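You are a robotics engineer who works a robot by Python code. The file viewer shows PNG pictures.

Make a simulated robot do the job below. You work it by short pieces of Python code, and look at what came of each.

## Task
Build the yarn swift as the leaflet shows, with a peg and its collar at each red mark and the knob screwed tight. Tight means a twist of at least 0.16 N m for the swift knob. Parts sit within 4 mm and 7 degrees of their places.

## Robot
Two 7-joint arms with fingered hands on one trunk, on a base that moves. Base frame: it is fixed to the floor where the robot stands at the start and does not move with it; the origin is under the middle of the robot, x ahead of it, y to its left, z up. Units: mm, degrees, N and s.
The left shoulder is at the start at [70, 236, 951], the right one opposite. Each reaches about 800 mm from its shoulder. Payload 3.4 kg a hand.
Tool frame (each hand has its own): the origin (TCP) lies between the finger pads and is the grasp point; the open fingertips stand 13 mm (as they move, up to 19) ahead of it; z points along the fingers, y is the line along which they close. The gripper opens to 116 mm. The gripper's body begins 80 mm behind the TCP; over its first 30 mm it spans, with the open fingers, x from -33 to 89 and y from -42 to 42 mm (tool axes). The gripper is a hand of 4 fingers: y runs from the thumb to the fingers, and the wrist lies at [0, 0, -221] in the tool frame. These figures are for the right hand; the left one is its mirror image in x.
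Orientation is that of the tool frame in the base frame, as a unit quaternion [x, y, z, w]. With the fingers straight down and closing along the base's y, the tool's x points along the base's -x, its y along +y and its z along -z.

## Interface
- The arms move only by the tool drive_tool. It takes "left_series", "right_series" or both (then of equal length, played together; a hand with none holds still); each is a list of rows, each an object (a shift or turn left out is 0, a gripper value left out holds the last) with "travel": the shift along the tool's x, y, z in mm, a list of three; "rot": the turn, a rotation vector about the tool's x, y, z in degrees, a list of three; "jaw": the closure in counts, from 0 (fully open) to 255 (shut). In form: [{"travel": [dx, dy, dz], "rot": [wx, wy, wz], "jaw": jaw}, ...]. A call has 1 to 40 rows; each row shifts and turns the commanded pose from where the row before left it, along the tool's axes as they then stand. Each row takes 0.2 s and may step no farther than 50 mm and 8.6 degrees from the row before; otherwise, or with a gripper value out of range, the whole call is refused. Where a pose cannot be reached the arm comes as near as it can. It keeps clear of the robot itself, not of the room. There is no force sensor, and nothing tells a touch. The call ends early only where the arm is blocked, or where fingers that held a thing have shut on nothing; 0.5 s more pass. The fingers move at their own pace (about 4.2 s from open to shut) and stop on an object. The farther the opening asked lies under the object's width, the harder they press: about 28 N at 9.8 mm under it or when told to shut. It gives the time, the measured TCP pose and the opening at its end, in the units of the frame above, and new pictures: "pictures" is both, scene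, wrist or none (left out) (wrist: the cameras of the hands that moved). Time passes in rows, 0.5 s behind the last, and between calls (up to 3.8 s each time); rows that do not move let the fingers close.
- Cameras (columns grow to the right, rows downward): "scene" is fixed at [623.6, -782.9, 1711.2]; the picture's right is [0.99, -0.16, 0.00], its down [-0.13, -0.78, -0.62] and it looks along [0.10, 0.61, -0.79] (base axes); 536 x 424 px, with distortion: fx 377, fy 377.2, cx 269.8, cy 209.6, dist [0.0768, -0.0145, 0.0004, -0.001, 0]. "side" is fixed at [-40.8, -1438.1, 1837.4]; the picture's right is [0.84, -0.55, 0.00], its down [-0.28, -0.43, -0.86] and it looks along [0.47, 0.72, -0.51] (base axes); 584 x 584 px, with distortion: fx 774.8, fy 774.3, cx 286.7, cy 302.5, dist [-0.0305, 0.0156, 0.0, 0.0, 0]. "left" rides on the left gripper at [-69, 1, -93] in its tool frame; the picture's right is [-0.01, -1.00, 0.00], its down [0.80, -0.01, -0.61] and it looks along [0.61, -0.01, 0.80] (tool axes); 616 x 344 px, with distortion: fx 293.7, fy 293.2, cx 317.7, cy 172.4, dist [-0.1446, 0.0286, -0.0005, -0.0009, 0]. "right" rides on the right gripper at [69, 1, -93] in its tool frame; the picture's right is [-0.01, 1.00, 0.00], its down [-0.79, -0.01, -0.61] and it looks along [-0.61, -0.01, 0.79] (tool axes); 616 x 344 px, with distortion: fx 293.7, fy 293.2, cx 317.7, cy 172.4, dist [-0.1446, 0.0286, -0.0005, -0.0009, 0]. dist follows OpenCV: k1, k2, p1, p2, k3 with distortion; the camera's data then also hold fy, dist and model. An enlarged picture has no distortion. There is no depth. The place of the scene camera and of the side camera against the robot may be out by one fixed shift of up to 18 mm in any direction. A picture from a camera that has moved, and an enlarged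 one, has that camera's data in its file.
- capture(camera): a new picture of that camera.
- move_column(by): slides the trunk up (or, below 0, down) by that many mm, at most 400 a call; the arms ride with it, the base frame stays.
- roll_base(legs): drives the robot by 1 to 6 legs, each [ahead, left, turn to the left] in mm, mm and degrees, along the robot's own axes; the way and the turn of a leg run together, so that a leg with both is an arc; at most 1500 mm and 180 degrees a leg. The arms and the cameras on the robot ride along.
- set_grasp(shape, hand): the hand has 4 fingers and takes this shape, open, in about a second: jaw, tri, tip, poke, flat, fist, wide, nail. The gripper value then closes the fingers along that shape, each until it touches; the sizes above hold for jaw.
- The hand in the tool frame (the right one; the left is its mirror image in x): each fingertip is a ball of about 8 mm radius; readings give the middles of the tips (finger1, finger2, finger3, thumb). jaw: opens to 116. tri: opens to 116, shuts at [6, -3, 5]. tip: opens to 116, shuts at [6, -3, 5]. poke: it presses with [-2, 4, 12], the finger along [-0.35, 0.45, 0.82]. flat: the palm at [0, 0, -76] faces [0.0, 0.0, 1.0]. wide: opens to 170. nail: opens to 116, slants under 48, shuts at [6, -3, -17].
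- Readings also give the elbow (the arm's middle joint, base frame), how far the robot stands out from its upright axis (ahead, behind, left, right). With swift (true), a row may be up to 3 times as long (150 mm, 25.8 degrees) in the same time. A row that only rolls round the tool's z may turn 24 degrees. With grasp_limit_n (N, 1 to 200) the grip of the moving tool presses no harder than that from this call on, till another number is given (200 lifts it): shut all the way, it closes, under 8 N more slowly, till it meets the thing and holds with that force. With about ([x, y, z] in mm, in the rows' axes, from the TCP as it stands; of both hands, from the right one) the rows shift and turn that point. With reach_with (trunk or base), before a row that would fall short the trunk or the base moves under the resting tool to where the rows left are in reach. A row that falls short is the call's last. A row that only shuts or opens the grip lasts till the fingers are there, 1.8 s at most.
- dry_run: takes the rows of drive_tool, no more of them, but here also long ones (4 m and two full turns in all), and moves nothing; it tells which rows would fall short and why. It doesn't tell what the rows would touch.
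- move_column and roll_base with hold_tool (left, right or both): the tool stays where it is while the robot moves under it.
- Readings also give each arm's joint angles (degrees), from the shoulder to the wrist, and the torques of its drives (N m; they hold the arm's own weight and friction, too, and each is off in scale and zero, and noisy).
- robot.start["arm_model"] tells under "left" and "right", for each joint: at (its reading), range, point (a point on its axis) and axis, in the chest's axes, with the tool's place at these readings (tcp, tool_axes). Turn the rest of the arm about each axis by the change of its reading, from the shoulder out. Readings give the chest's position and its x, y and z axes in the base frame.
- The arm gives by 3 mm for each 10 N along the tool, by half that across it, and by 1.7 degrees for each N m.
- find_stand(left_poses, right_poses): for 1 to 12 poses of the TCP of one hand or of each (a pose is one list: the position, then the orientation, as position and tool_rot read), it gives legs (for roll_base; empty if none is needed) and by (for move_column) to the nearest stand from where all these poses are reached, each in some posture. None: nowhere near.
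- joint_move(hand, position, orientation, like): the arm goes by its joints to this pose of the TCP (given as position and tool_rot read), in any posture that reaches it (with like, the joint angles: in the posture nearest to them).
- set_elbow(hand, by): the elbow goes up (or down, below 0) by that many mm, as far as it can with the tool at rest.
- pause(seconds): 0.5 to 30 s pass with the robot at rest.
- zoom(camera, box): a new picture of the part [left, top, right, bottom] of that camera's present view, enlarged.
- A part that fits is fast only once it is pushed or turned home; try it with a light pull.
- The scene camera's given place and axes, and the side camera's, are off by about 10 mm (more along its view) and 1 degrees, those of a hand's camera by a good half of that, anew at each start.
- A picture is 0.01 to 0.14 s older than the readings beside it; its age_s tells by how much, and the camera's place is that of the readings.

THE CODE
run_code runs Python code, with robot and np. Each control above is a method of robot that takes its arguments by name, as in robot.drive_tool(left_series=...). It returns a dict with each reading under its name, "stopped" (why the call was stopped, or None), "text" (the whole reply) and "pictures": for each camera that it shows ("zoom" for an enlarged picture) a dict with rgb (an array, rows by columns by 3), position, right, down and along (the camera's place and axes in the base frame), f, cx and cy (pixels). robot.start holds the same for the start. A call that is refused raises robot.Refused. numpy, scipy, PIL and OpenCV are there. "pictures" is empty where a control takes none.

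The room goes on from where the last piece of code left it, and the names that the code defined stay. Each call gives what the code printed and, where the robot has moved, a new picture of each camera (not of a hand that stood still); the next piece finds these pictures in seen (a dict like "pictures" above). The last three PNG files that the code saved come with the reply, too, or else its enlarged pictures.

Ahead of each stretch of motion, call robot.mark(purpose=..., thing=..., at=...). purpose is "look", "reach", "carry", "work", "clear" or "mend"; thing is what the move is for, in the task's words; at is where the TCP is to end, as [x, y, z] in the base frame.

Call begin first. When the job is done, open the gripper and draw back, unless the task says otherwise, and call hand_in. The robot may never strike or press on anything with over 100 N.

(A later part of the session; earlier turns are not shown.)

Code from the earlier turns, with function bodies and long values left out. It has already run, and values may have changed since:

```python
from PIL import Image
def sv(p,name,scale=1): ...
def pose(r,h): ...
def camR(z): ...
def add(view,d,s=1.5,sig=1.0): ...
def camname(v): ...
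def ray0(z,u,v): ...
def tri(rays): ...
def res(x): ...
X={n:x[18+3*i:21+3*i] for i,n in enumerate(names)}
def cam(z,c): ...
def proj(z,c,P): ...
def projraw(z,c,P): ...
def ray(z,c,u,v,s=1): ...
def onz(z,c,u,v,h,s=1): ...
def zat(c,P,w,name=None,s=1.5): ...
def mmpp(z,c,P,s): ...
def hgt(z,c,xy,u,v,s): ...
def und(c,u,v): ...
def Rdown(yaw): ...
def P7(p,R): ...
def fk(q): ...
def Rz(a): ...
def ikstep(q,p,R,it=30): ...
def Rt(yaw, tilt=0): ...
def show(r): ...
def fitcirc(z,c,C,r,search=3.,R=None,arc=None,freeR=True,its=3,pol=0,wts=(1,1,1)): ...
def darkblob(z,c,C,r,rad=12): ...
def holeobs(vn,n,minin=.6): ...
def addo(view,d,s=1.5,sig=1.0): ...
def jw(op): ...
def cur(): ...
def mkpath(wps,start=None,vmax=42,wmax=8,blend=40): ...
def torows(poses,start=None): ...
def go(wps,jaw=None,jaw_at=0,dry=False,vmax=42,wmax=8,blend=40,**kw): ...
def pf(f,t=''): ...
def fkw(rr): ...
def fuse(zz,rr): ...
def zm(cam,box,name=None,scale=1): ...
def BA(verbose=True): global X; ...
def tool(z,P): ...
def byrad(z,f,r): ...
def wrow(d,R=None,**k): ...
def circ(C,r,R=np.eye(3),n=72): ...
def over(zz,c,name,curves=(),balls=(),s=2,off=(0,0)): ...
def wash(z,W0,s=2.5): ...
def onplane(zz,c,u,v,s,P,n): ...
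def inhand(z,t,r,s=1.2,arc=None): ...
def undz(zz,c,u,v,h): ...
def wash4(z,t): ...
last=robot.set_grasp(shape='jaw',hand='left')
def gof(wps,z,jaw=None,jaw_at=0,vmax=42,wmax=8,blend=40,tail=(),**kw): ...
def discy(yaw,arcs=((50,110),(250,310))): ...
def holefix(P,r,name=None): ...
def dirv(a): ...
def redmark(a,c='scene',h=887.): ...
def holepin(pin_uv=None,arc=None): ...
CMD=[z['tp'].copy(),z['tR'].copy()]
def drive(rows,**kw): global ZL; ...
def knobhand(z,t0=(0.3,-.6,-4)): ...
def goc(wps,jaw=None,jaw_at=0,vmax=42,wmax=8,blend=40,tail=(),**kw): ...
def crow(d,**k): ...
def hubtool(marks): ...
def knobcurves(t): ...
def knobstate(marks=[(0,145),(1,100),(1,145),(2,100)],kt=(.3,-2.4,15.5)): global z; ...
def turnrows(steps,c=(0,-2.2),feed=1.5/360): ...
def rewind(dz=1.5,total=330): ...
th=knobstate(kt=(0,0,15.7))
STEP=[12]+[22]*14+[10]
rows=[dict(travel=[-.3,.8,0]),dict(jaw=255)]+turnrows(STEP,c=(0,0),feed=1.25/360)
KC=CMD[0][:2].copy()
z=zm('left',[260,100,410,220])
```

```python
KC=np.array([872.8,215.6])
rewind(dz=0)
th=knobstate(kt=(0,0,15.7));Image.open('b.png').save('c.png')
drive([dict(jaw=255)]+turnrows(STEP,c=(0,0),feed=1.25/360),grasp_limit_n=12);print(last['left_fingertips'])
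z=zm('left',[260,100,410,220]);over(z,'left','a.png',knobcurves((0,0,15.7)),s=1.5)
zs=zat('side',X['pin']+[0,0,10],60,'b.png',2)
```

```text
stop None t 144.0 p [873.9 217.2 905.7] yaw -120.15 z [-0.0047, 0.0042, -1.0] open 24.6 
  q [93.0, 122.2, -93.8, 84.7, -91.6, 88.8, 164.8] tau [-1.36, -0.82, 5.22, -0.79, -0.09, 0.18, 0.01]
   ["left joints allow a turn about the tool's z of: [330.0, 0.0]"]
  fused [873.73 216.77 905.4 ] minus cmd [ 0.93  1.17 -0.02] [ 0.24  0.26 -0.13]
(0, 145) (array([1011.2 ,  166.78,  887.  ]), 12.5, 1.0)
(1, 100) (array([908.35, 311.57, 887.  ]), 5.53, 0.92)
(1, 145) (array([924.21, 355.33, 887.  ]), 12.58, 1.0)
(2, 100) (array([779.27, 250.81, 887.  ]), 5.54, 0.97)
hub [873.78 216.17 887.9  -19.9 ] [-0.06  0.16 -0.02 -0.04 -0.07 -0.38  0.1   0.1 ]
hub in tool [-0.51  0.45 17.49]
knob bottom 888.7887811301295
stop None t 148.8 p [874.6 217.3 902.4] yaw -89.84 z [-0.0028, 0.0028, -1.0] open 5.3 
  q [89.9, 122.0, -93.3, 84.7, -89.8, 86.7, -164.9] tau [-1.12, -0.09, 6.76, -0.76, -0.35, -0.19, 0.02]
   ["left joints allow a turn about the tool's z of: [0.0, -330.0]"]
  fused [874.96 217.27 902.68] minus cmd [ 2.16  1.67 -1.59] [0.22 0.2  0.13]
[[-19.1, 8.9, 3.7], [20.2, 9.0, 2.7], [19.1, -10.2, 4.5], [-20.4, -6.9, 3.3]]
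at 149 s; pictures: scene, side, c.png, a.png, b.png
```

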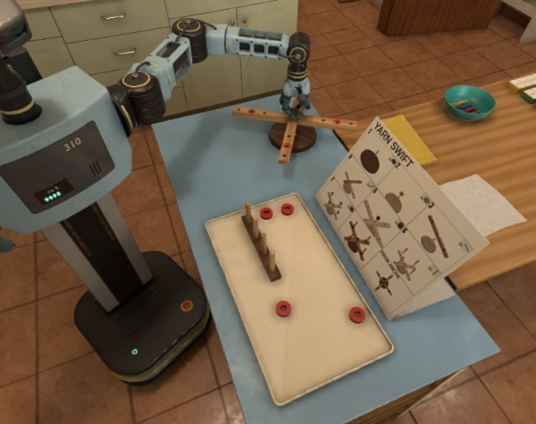

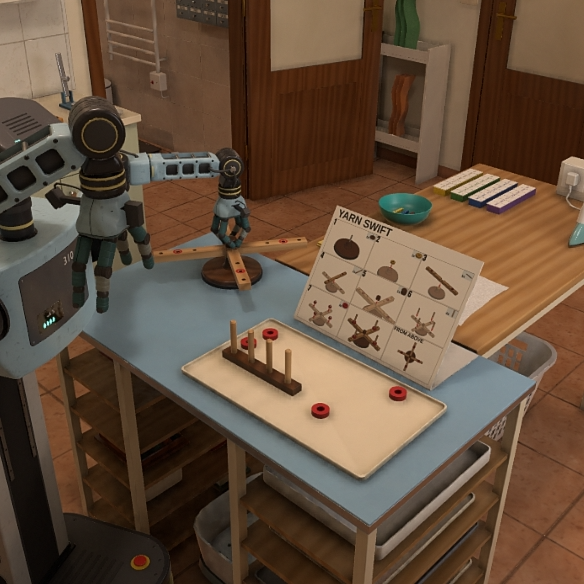

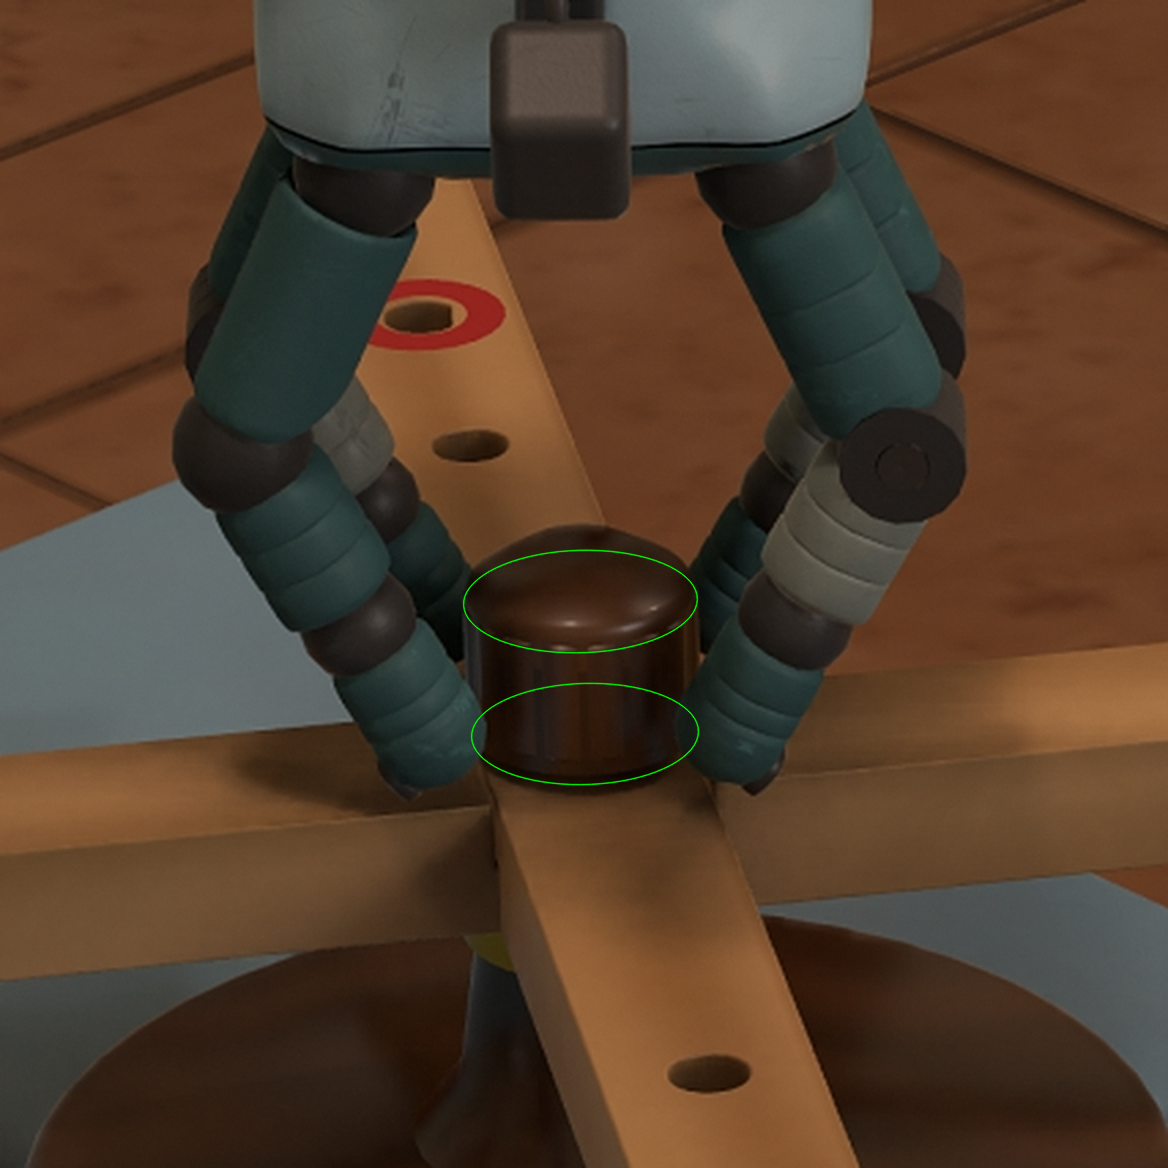

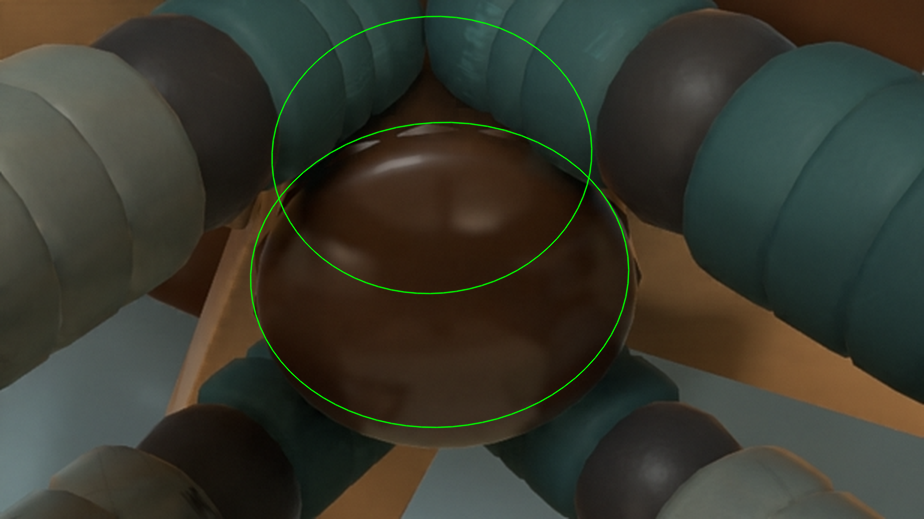

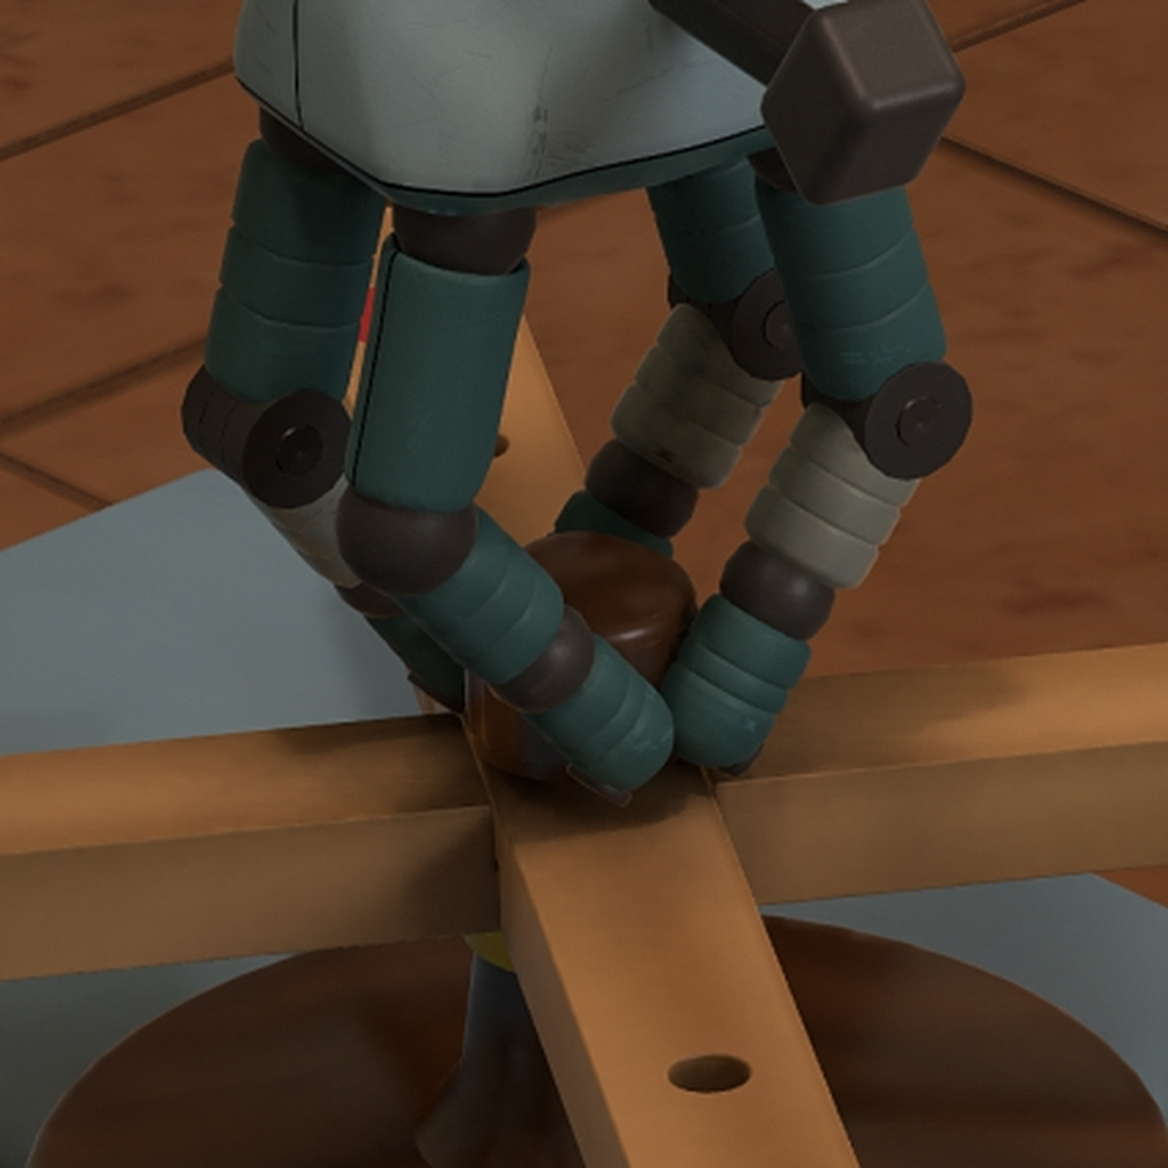

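```python
rewind(dz=2.4)
th=knobstate(kt=(0,0,17));Image.open('b.png').save('c.png')
drive([dict(jaw=255)]+turnrows([12,22,22,14],c=(0,0),feed=1.25/360),grasp_limit_n=12);print(last['left_fingertips'])
turned=70
while abs(last['left_joint torques'][6]-.02)<.13 and turned<140:
    drive(turnrows([12,12],c=(0,0),feed=1.25/360));turned+=24;print(turned,last['left_fingertips'])
z=zm('left',[260,100,410,220]);over(z,'left','a.png',knobcurves((0,0,17)),s=1.5)
zs=zat('side',X['pin']+[0,0,10],60,'b.png',2)
```

```text
stop None t 153.1 p [873.  216.2 905.8] yaw -119.84 z [-0.0082, 0.0022, -1.0] open 25.4 
  q [94.0, 122.1, -94.3, 84.6, -92.0, 89.2, 165.2] tau [-2.2, -0.24, 5.5, -0.56, -0.12, 0.24, 0.01]
   ["left joints allow a turn about the tool's z of: [330.0, 0.0]"]
  fused [873.54 215.88 905.46] minus cmd [ 0.74  0.28 -1.21] [0.07 0.43 0.17]
(0, 145) (array([1010.55,  166.39,  887.  ]), 12.47, 1.0)
(1, 100) (array([908.04, 310.77, 887.  ]), 5.51, 0.89)
(1, 145) (array([923.91, 354.32, 887.  ]), 12.52, 1.0)
(2, 100) (array([779.29, 250.48, 887.  ]), 5.55, 1.0)
hub [873.59 215.94 887.6  -19.97] [-0.04  0.12 -0.02  0.   -0.05 -0.33  0.08  0.08]
hub in tool [ 0.13  0.14 17.86]
knob bottom 887.8578669513837
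stop None t 156.1 p [872.9 217.4 905.2] yaw 169.79 z [-0.0058, 0.0025, -1.0] open 3.8 
  q [94.6, 122.3, -95.0, 84.8, -92.4, 88.9, 94.9] tau [-0.69, -1.35, 6.51, -0.38, -0.22, -0.1, 0.01]
   ["left joints allow a turn about the tool's z of: [260.0, -70.0]"]
  fused [873.5  215.86 904.17] minus cmd [ 0.7   0.26 -2.25] [ 0.16  0.27 -0.2 ]
[[-18.5, 9.3, 4.2], [19.5, 9.7, 3.3], [19.1, -11.3, 3.6], [-19.5, -5.7, 2.8]]
stop None t 157.0 p [872.9 217.6 905. ] yaw 146.17 z [-0.0052, 0.0037, -1.0] open 3.7 
  q [94.3, 122.1, -95.0, 84.7, -92.3, 88.8, 71.4] tau [0.1, -1.85, 7.77, -0.39, 0.19, -0.86, -0.07]
   ["left joints allow a turn about the tool's z of: [240.0, -100.0]"]
  fused [873.11 216.16 904.63] minus cmd [ 0.31  0.56 -1.71] [0.21 0.29 0.22]
94 [[-18.5, 9.3, 4.2], [20.2, 9.0, 3.7], [19.1, -10.4, 3.6], [-19.5, -5.7, 2.8]]
stop None t 158.0 p [873.1 217.9 905. ] yaw 122.00 z [-0.0052, 0.0029, -1.0] open 3.5 
  q [92.4, 122.1, -93.8, 84.7, -91.2, 88.3, 47.2] tau [-0.35, -2.1, 7.55, -0.78, 0.06, -0.94, 0.02]
   ["left joints allow a turn about the tool's z of: [210.0, -120.0]"]
  fused [872.9  216.67 904.76] minus cmd [ 0.1   1.07 -1.5 ] [0.14 0.22 0.02]
118 [[-18.5, 9.3, 4.2], [20.2, 9.0, 3.7], [19.1, -10.4, 3.6], [-19.5, -5.7, 2.8]]
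stop None t 158.9 p [873.4 217.  904.6] yaw 98.03 z [-0.0015, 0.0013, -1.0] open 3.6 
  q [91.4, 122.2, -93.4, 84.9, -90.7, 87.9, 23.1] tau [0.45, -1.25, 6.91, -0.45, 0.04, -0.32, -0.05]
   ["left joints allow a turn about the tool's z of: [190.0, -150.0]"]
  fused [872.83 216.58 904.09] minus cmd [ 0.03  0.98 -2.09] [0.08 0.08 0.05]
142 [[-18.5, 9.3, 4.2], [20.2, 9.0, 3.7], [19.1, -10.4, 3.6], [-19.5, -5.7, 2.8]]
at 159 s; pictures: scene, left, side, c.png, a.png, b.png
```

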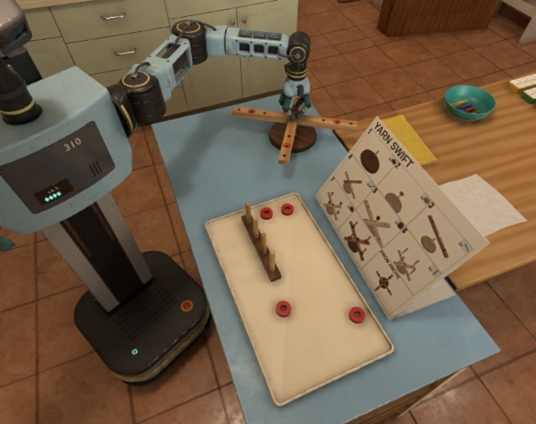

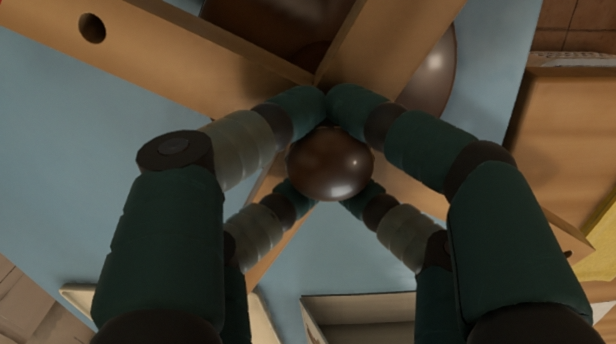

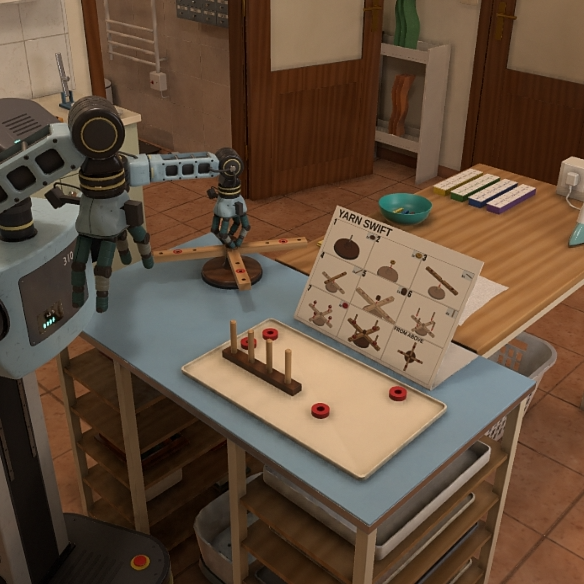

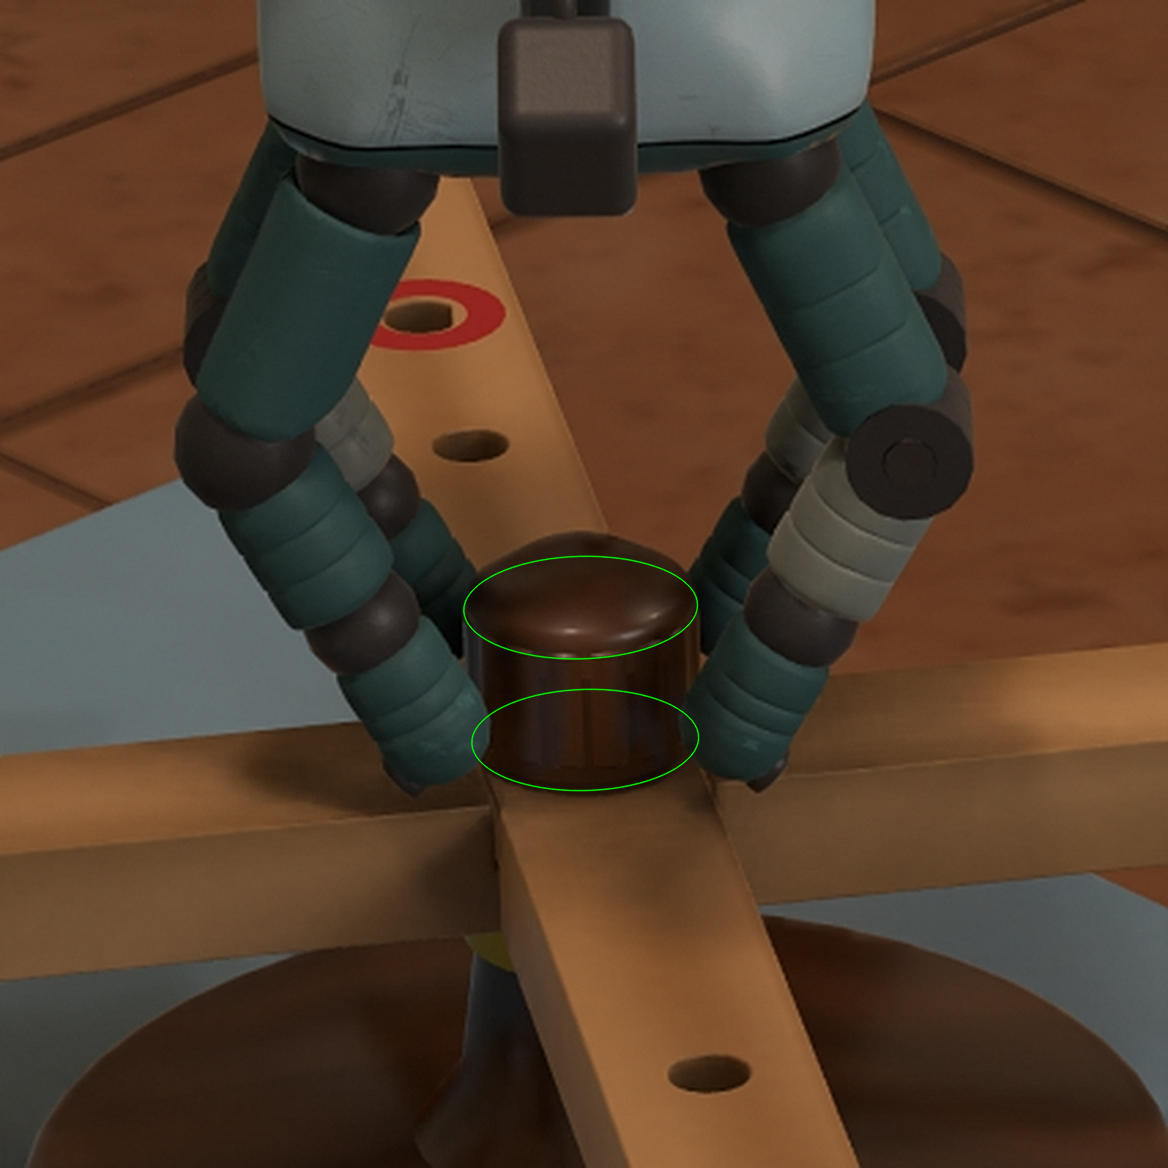

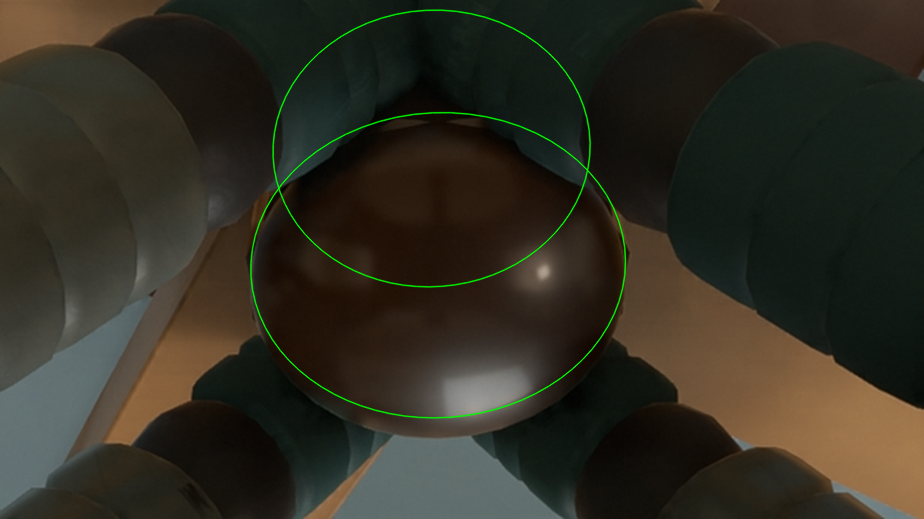

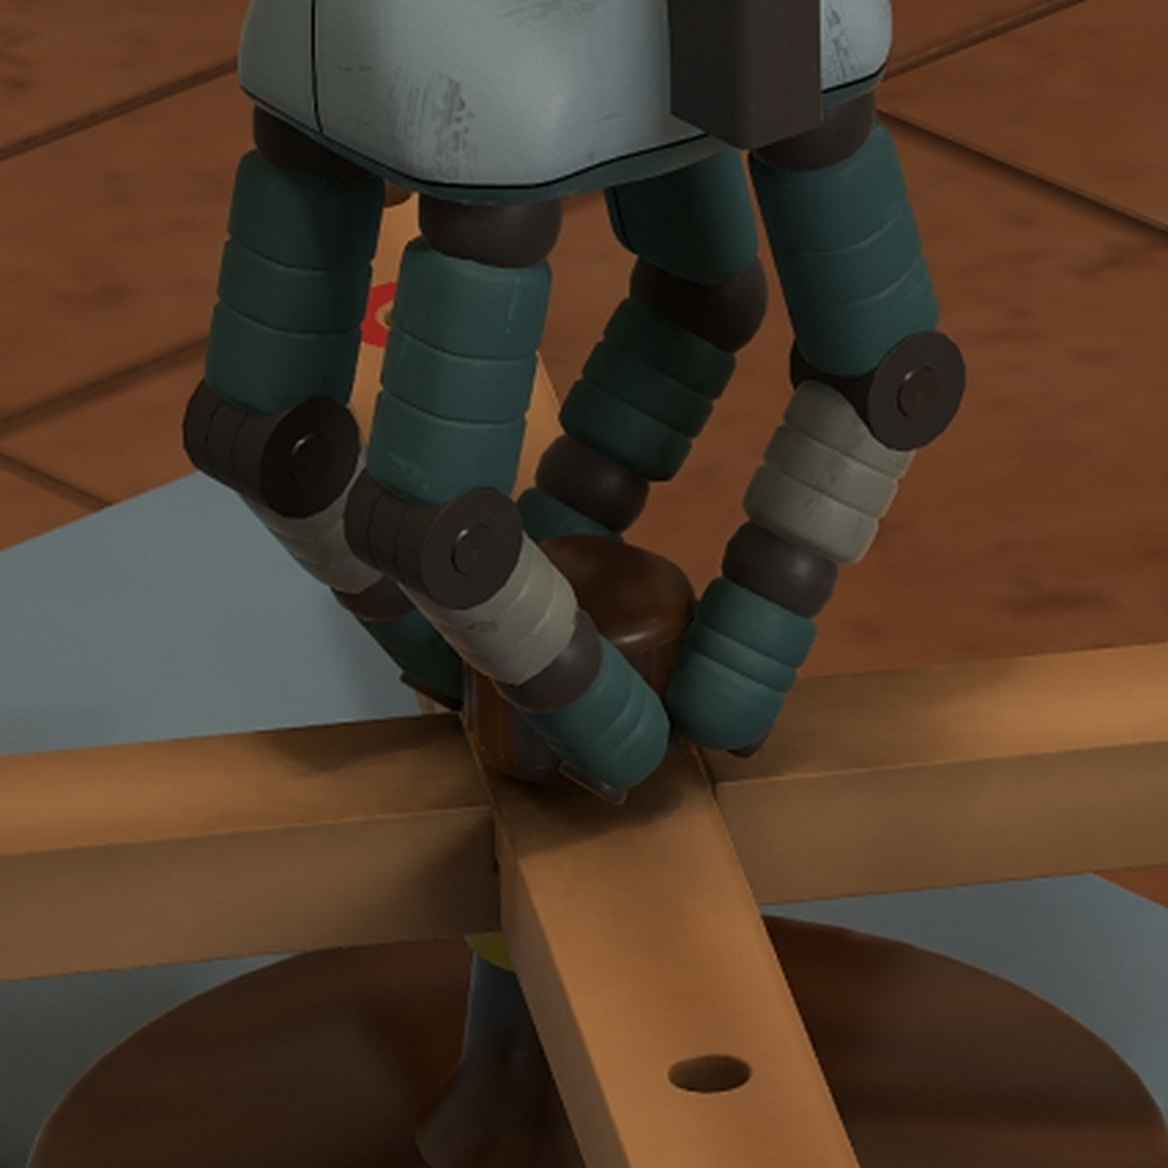

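```python
first=True
while (first or abs(last['left_joint torques'][6]-.02)<.14) and turned<325:
    a=min(32,332-turned);rows=turnrows([a/2,a/2],c=(0,0),feed=1.25/360)
    if first: rows[0]['travel'][2]+=.6;first=False
    drive(rows);turned+=a;print(turned,last['left_fingertips'])
z=zm('left',[260,100,410,220]);over(z,'left','a.png',knobcurves((0,0,17)),s=1.5)
zs=zat('side',X['pin']+[0,0,10],60,'b.png',2)
```

```text
stop None t 159.7 p [873.5 217.  904.4] yaw 66.01 z [-0.0039, 0.0023, -1.0] open 3.6 
  q [91.7, 122.1, -93.7, 84.8, -90.8, 87.8, -8.9] tau [0.4, -0.93, 6.9, -0.25, 0.34, -0.09, -0.06]
   ["left joints allow a turn about the tool's z of: [160.0, -180.0]"]
  fused [872.85 216.82 904.38] minus cmd [ 0.05  1.22 -1.09] [0.13 0.2  0.03]
174 [[-18.5, 9.3, 4.2], [20.2, 9.0, 3.7], [19.1, -10.4, 3.6], [-19.5, -5.7, 2.8]]
stop None t 160.6 p [873.7 216.9 904.3] yaw 33.97 z [-0.0037, 0.0052, -1.0] open 3.6 
  q [90.0, 122.1, -92.8, 84.8, -89.9, 87.4, -40.9] tau [-0.62, -1.01, 6.74, -0.37, 0.48, -0.06, -0.04]
   ["left joints allow a turn about the tool's z of: [130.0, -210.0]"]
  fused [873.48 217.1  904.15] minus cmd [ 0.68  1.5  -1.21] [ 0.24  0.25 -0.08]
206 [[-18.5, 9.3, 4.2], [20.2, 9.0, 3.7], [19.1, -10.4, 3.6], [-19.5, -5.7, 2.8]]
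stop None t 161.5 p [873.8 216.7 904.2] yaw 1.95 z [-0.006, -0.0001, -1.0] open 3.5 
  q [89.8, 121.9, -92.8, 84.5, -89.5, 87.4, -73.0] tau [-0.73, -0.74, 6.54, -0.02, 0.51, -0.27, -0.02]
   ["left joints allow a turn about the tool's z of: [90.0, -240.0]"]
  fused [873.81 216.93 903.93] minus cmd [ 1.01  1.33 -1.31] [-0.04  0.38 -0.04]
238 [[-18.5, 9.3, 4.2], [20.2, 9.0, 3.7], [19.1, -10.4, 3.6], [-19.2, -5.0, 2.6]]
stop None t 162.6 p [873.6 216.5 904.1] yaw -30.27 z [-0.0033, 0.003, -1.0] open 3.5 
  q [91.2, 122.4, -93.2, 85.3, -90.6, 87.7, -104.9] tau [-1.35, -1.18, 6.21, -0.13, 0.73, 0.51, -0.02]
   ["left joints allow a turn about the tool's z of: [60.0, -270.0]"]
  fused [873.56 216.73 904.25] minus cmd [ 0.76  1.13 -0.88] [ 0.14  0.2  -0.28]
270 [[-18.5, 9.3, 4.2], [20.2, 9.0, 3.7], [19.1, -10.4, 3.6], [-19.2, -5.0, 2.6]]
stop None t 163.6 p [873.9 216.6 904.1] yaw -62.10 z [-0.0041, 0.0048, -1.0] open 3.7 
  q [90.8, 122.0, -93.3, 84.8, -90.4, 87.6, -136.9] tau [-1.06, -1.16, 6.81, -0.57, -0.09, -0.12, -0.01]
   ["left joints allow a turn about the tool's z of: [30.0, -310.0]"]
  fused [874.35 216.45 904.25] minus cmd [ 1.55  0.85 -0.77] [ 0.24  0.27 -0.07]
302 [[-18.5, 9.3, 4.2], [20.2, 9.0, 3.7], [19.1, -10.4, 3.6], [-19.6, -5.4, 2.6]]
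stop None t 164.9 p [874.3 216.5 902.4] yaw -91.78 z [-0.0043, -0.0013, -1.0] open 4.6 
  q [89.8, 122.0, -92.8, 84.5, -89.5, 87.3, -166.8] tau [-0.61, -0.36, 6.33, -0.9, -0.19, -0.04, 0.01]
   ["left joints allow a turn about the tool's z of: [0.0, -340.0]"]
  fused [874.5  216.26 902.64] minus cmd [ 1.7   0.66 -2.28] [-0.09  0.38  0.25]
332 [[-18.5, 9.3, 4.2], [20.2, 9.0, 3.7], [19.1, -10.4, 3.6], [-19.6, -5.4, 2.6]]
at 165 s; pictures: scene, left, side, a.png, b.png
```

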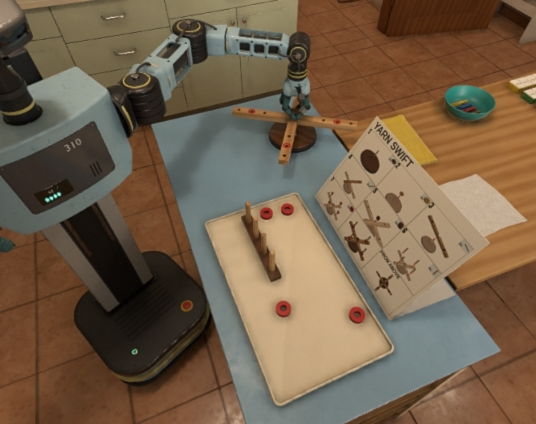

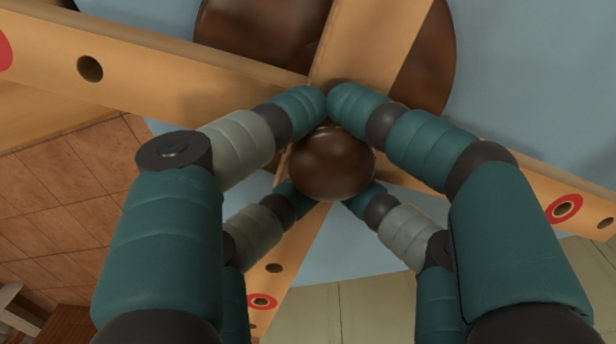

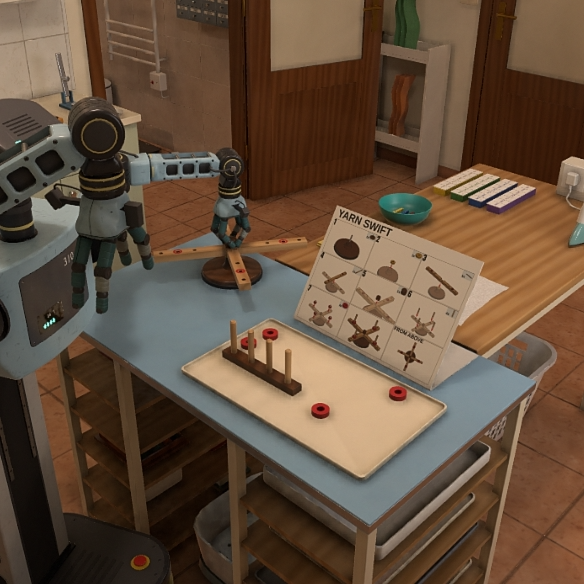

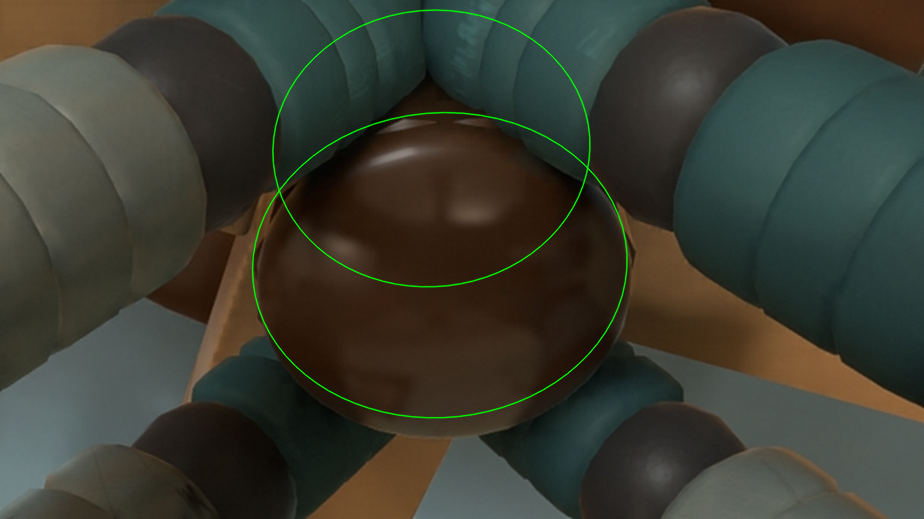

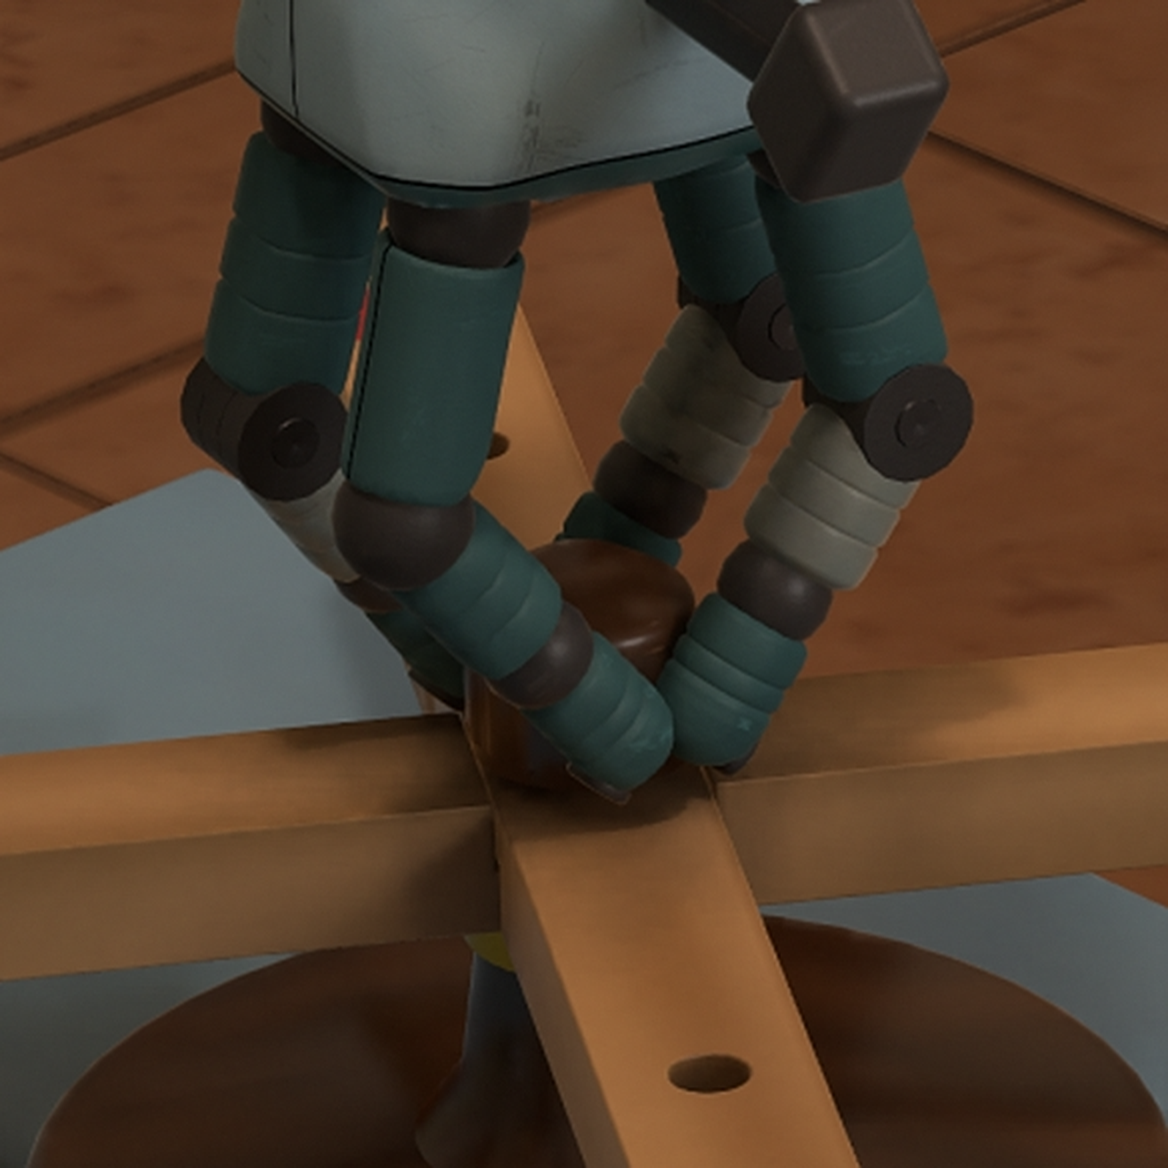

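```python
zb0=zat('side',X['pin']+[0,0,-50],260,'c.png',1.5)
robot.mark(purpose='work',thing='swift knob',at=[873,217,904])
rewind(dz=0.0,total=240)
print(last['left_joint torques'],last['left_joint angles'],last['left_fingertips'])
z=zm('left',[200,40,480,300],'a.png',1.5)
zs=zat('side',X['pin']+[0,0,10],60,'b.png',2)
```

```text
stop None t 169.9 p [873.  218.2 904.2] yaw 147.95 z [-0.0058, 0.0017, -1.0] open 27.2 
  q [91.0, 121.9, -93.7, 84.4, -90.2, 87.4, 72.6] tau [-1.21, -0.71, 5.25, -1.1, -0.16, 0.17, -0.01]
   ["left joints allow a turn about the tool's z of: [240.0, -100.0]"]
  fused [872.73 216.89 904.31] minus cmd [-0.07  1.29 -0.61] [ 0.09  0.32 -0.16]
[-1.21, -0.71, 5.25, -1.1, -0.16, 0.17, -0.01] [91.0, 121.9, -93.7, 84.4, -90.2, 87.4, 72.6] [[-19.0, 22.0, 3.9], [18.4, 20.9, 4.1], [19.1, -21.1, 4.0], [-19.1, -20.7, 3.8]]
at 170 s; pictures: scene, left, side, c.png, a.png, b.png
```

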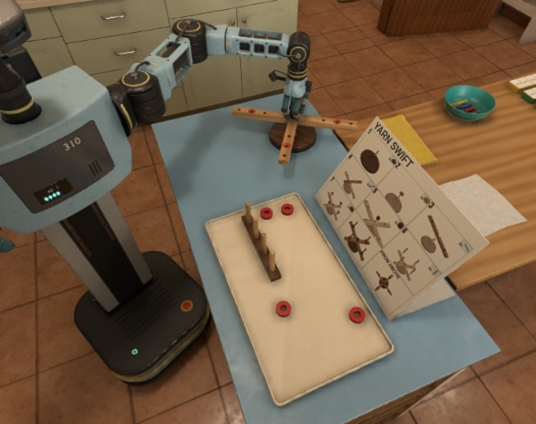

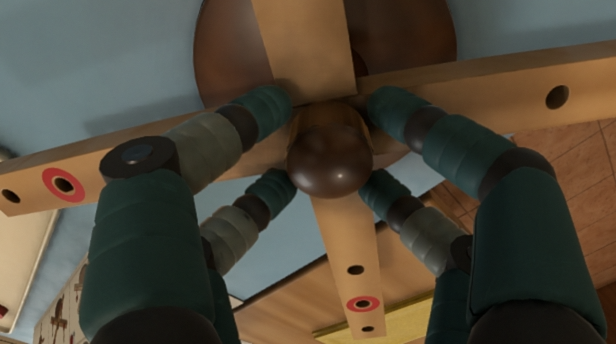

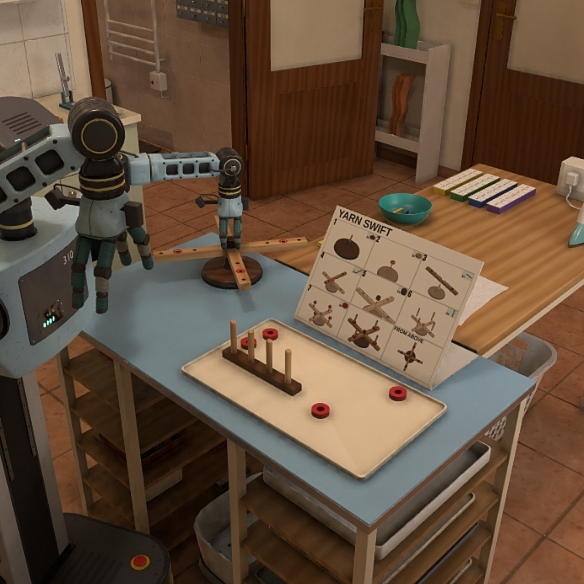

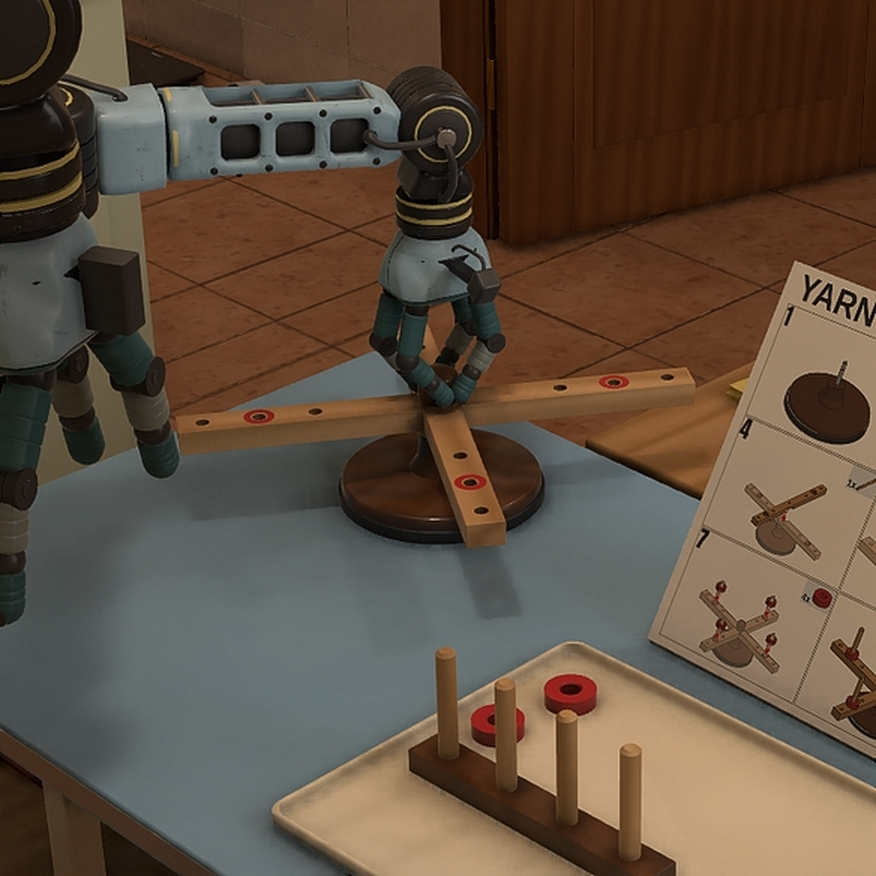

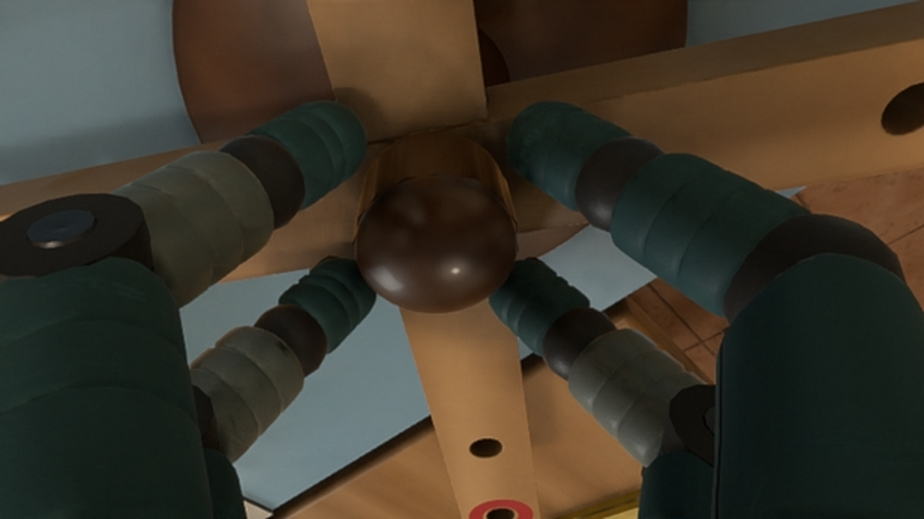

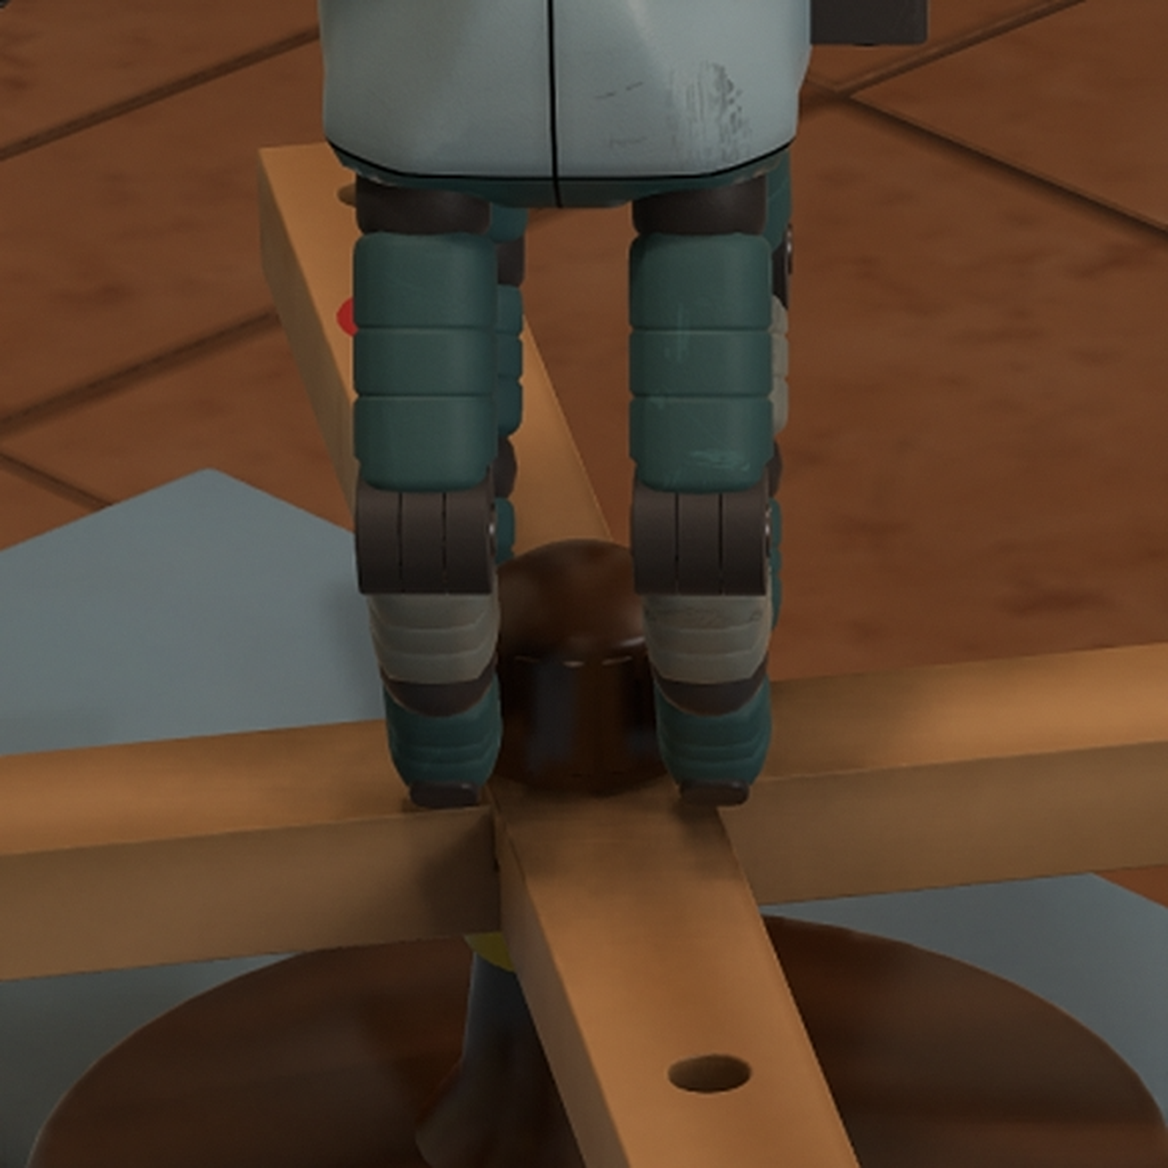

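```python
robot.mark(purpose='work',thing='swift knob',at=[873,217,904])
zb0=zat('side',X['pin']+[0,0,-50],200)
drive([dict(jaw=255)]+turnrows([10,15,15,10],c=(0,0),feed=1.25/360),grasp_limit_n=16)
print(last['left_fingertips'])
z=zm('left',[200,40,480,300],'a.png',1.5)
zs=zat('side',X['pin']+[0,0,10],60,'b.png',2)
zb1=zat('side',X['pin']+[0,0,-50],200)
from PIL import Image
Image.fromarray(np.hstack([zb0['rgb'],zb1['rgb']])).save('c.png')
```

```text
stop None t 172.5 p [873.2 217.4 902.4] yaw 97.70 z [-0.0028, -0.0002, -1.0] open 8.9 
  q [90.9, 122.2, -93.5, 84.9, -90.2, 87.4, 22.9] tau [-1.11, -0.84, 6.29, -1.05, -0.5, -0.14, 0.03]
   ["left joints allow a turn about the tool's z of: [190.0, -150.0]"]
  fused [871.63 215.9  902.73] minus cmd [-1.17  0.3  -2.01] [ 0.02  0.12 -0.23]
[[-18.6, 9.3, 3.5], [18.2, 8.3, 1.3], [19.4, -10.3, 2.5], [-20.9, -7.6, 2.1]]
at 172 s; pictures: scene, left, side, a.png, b.png, c.png
```

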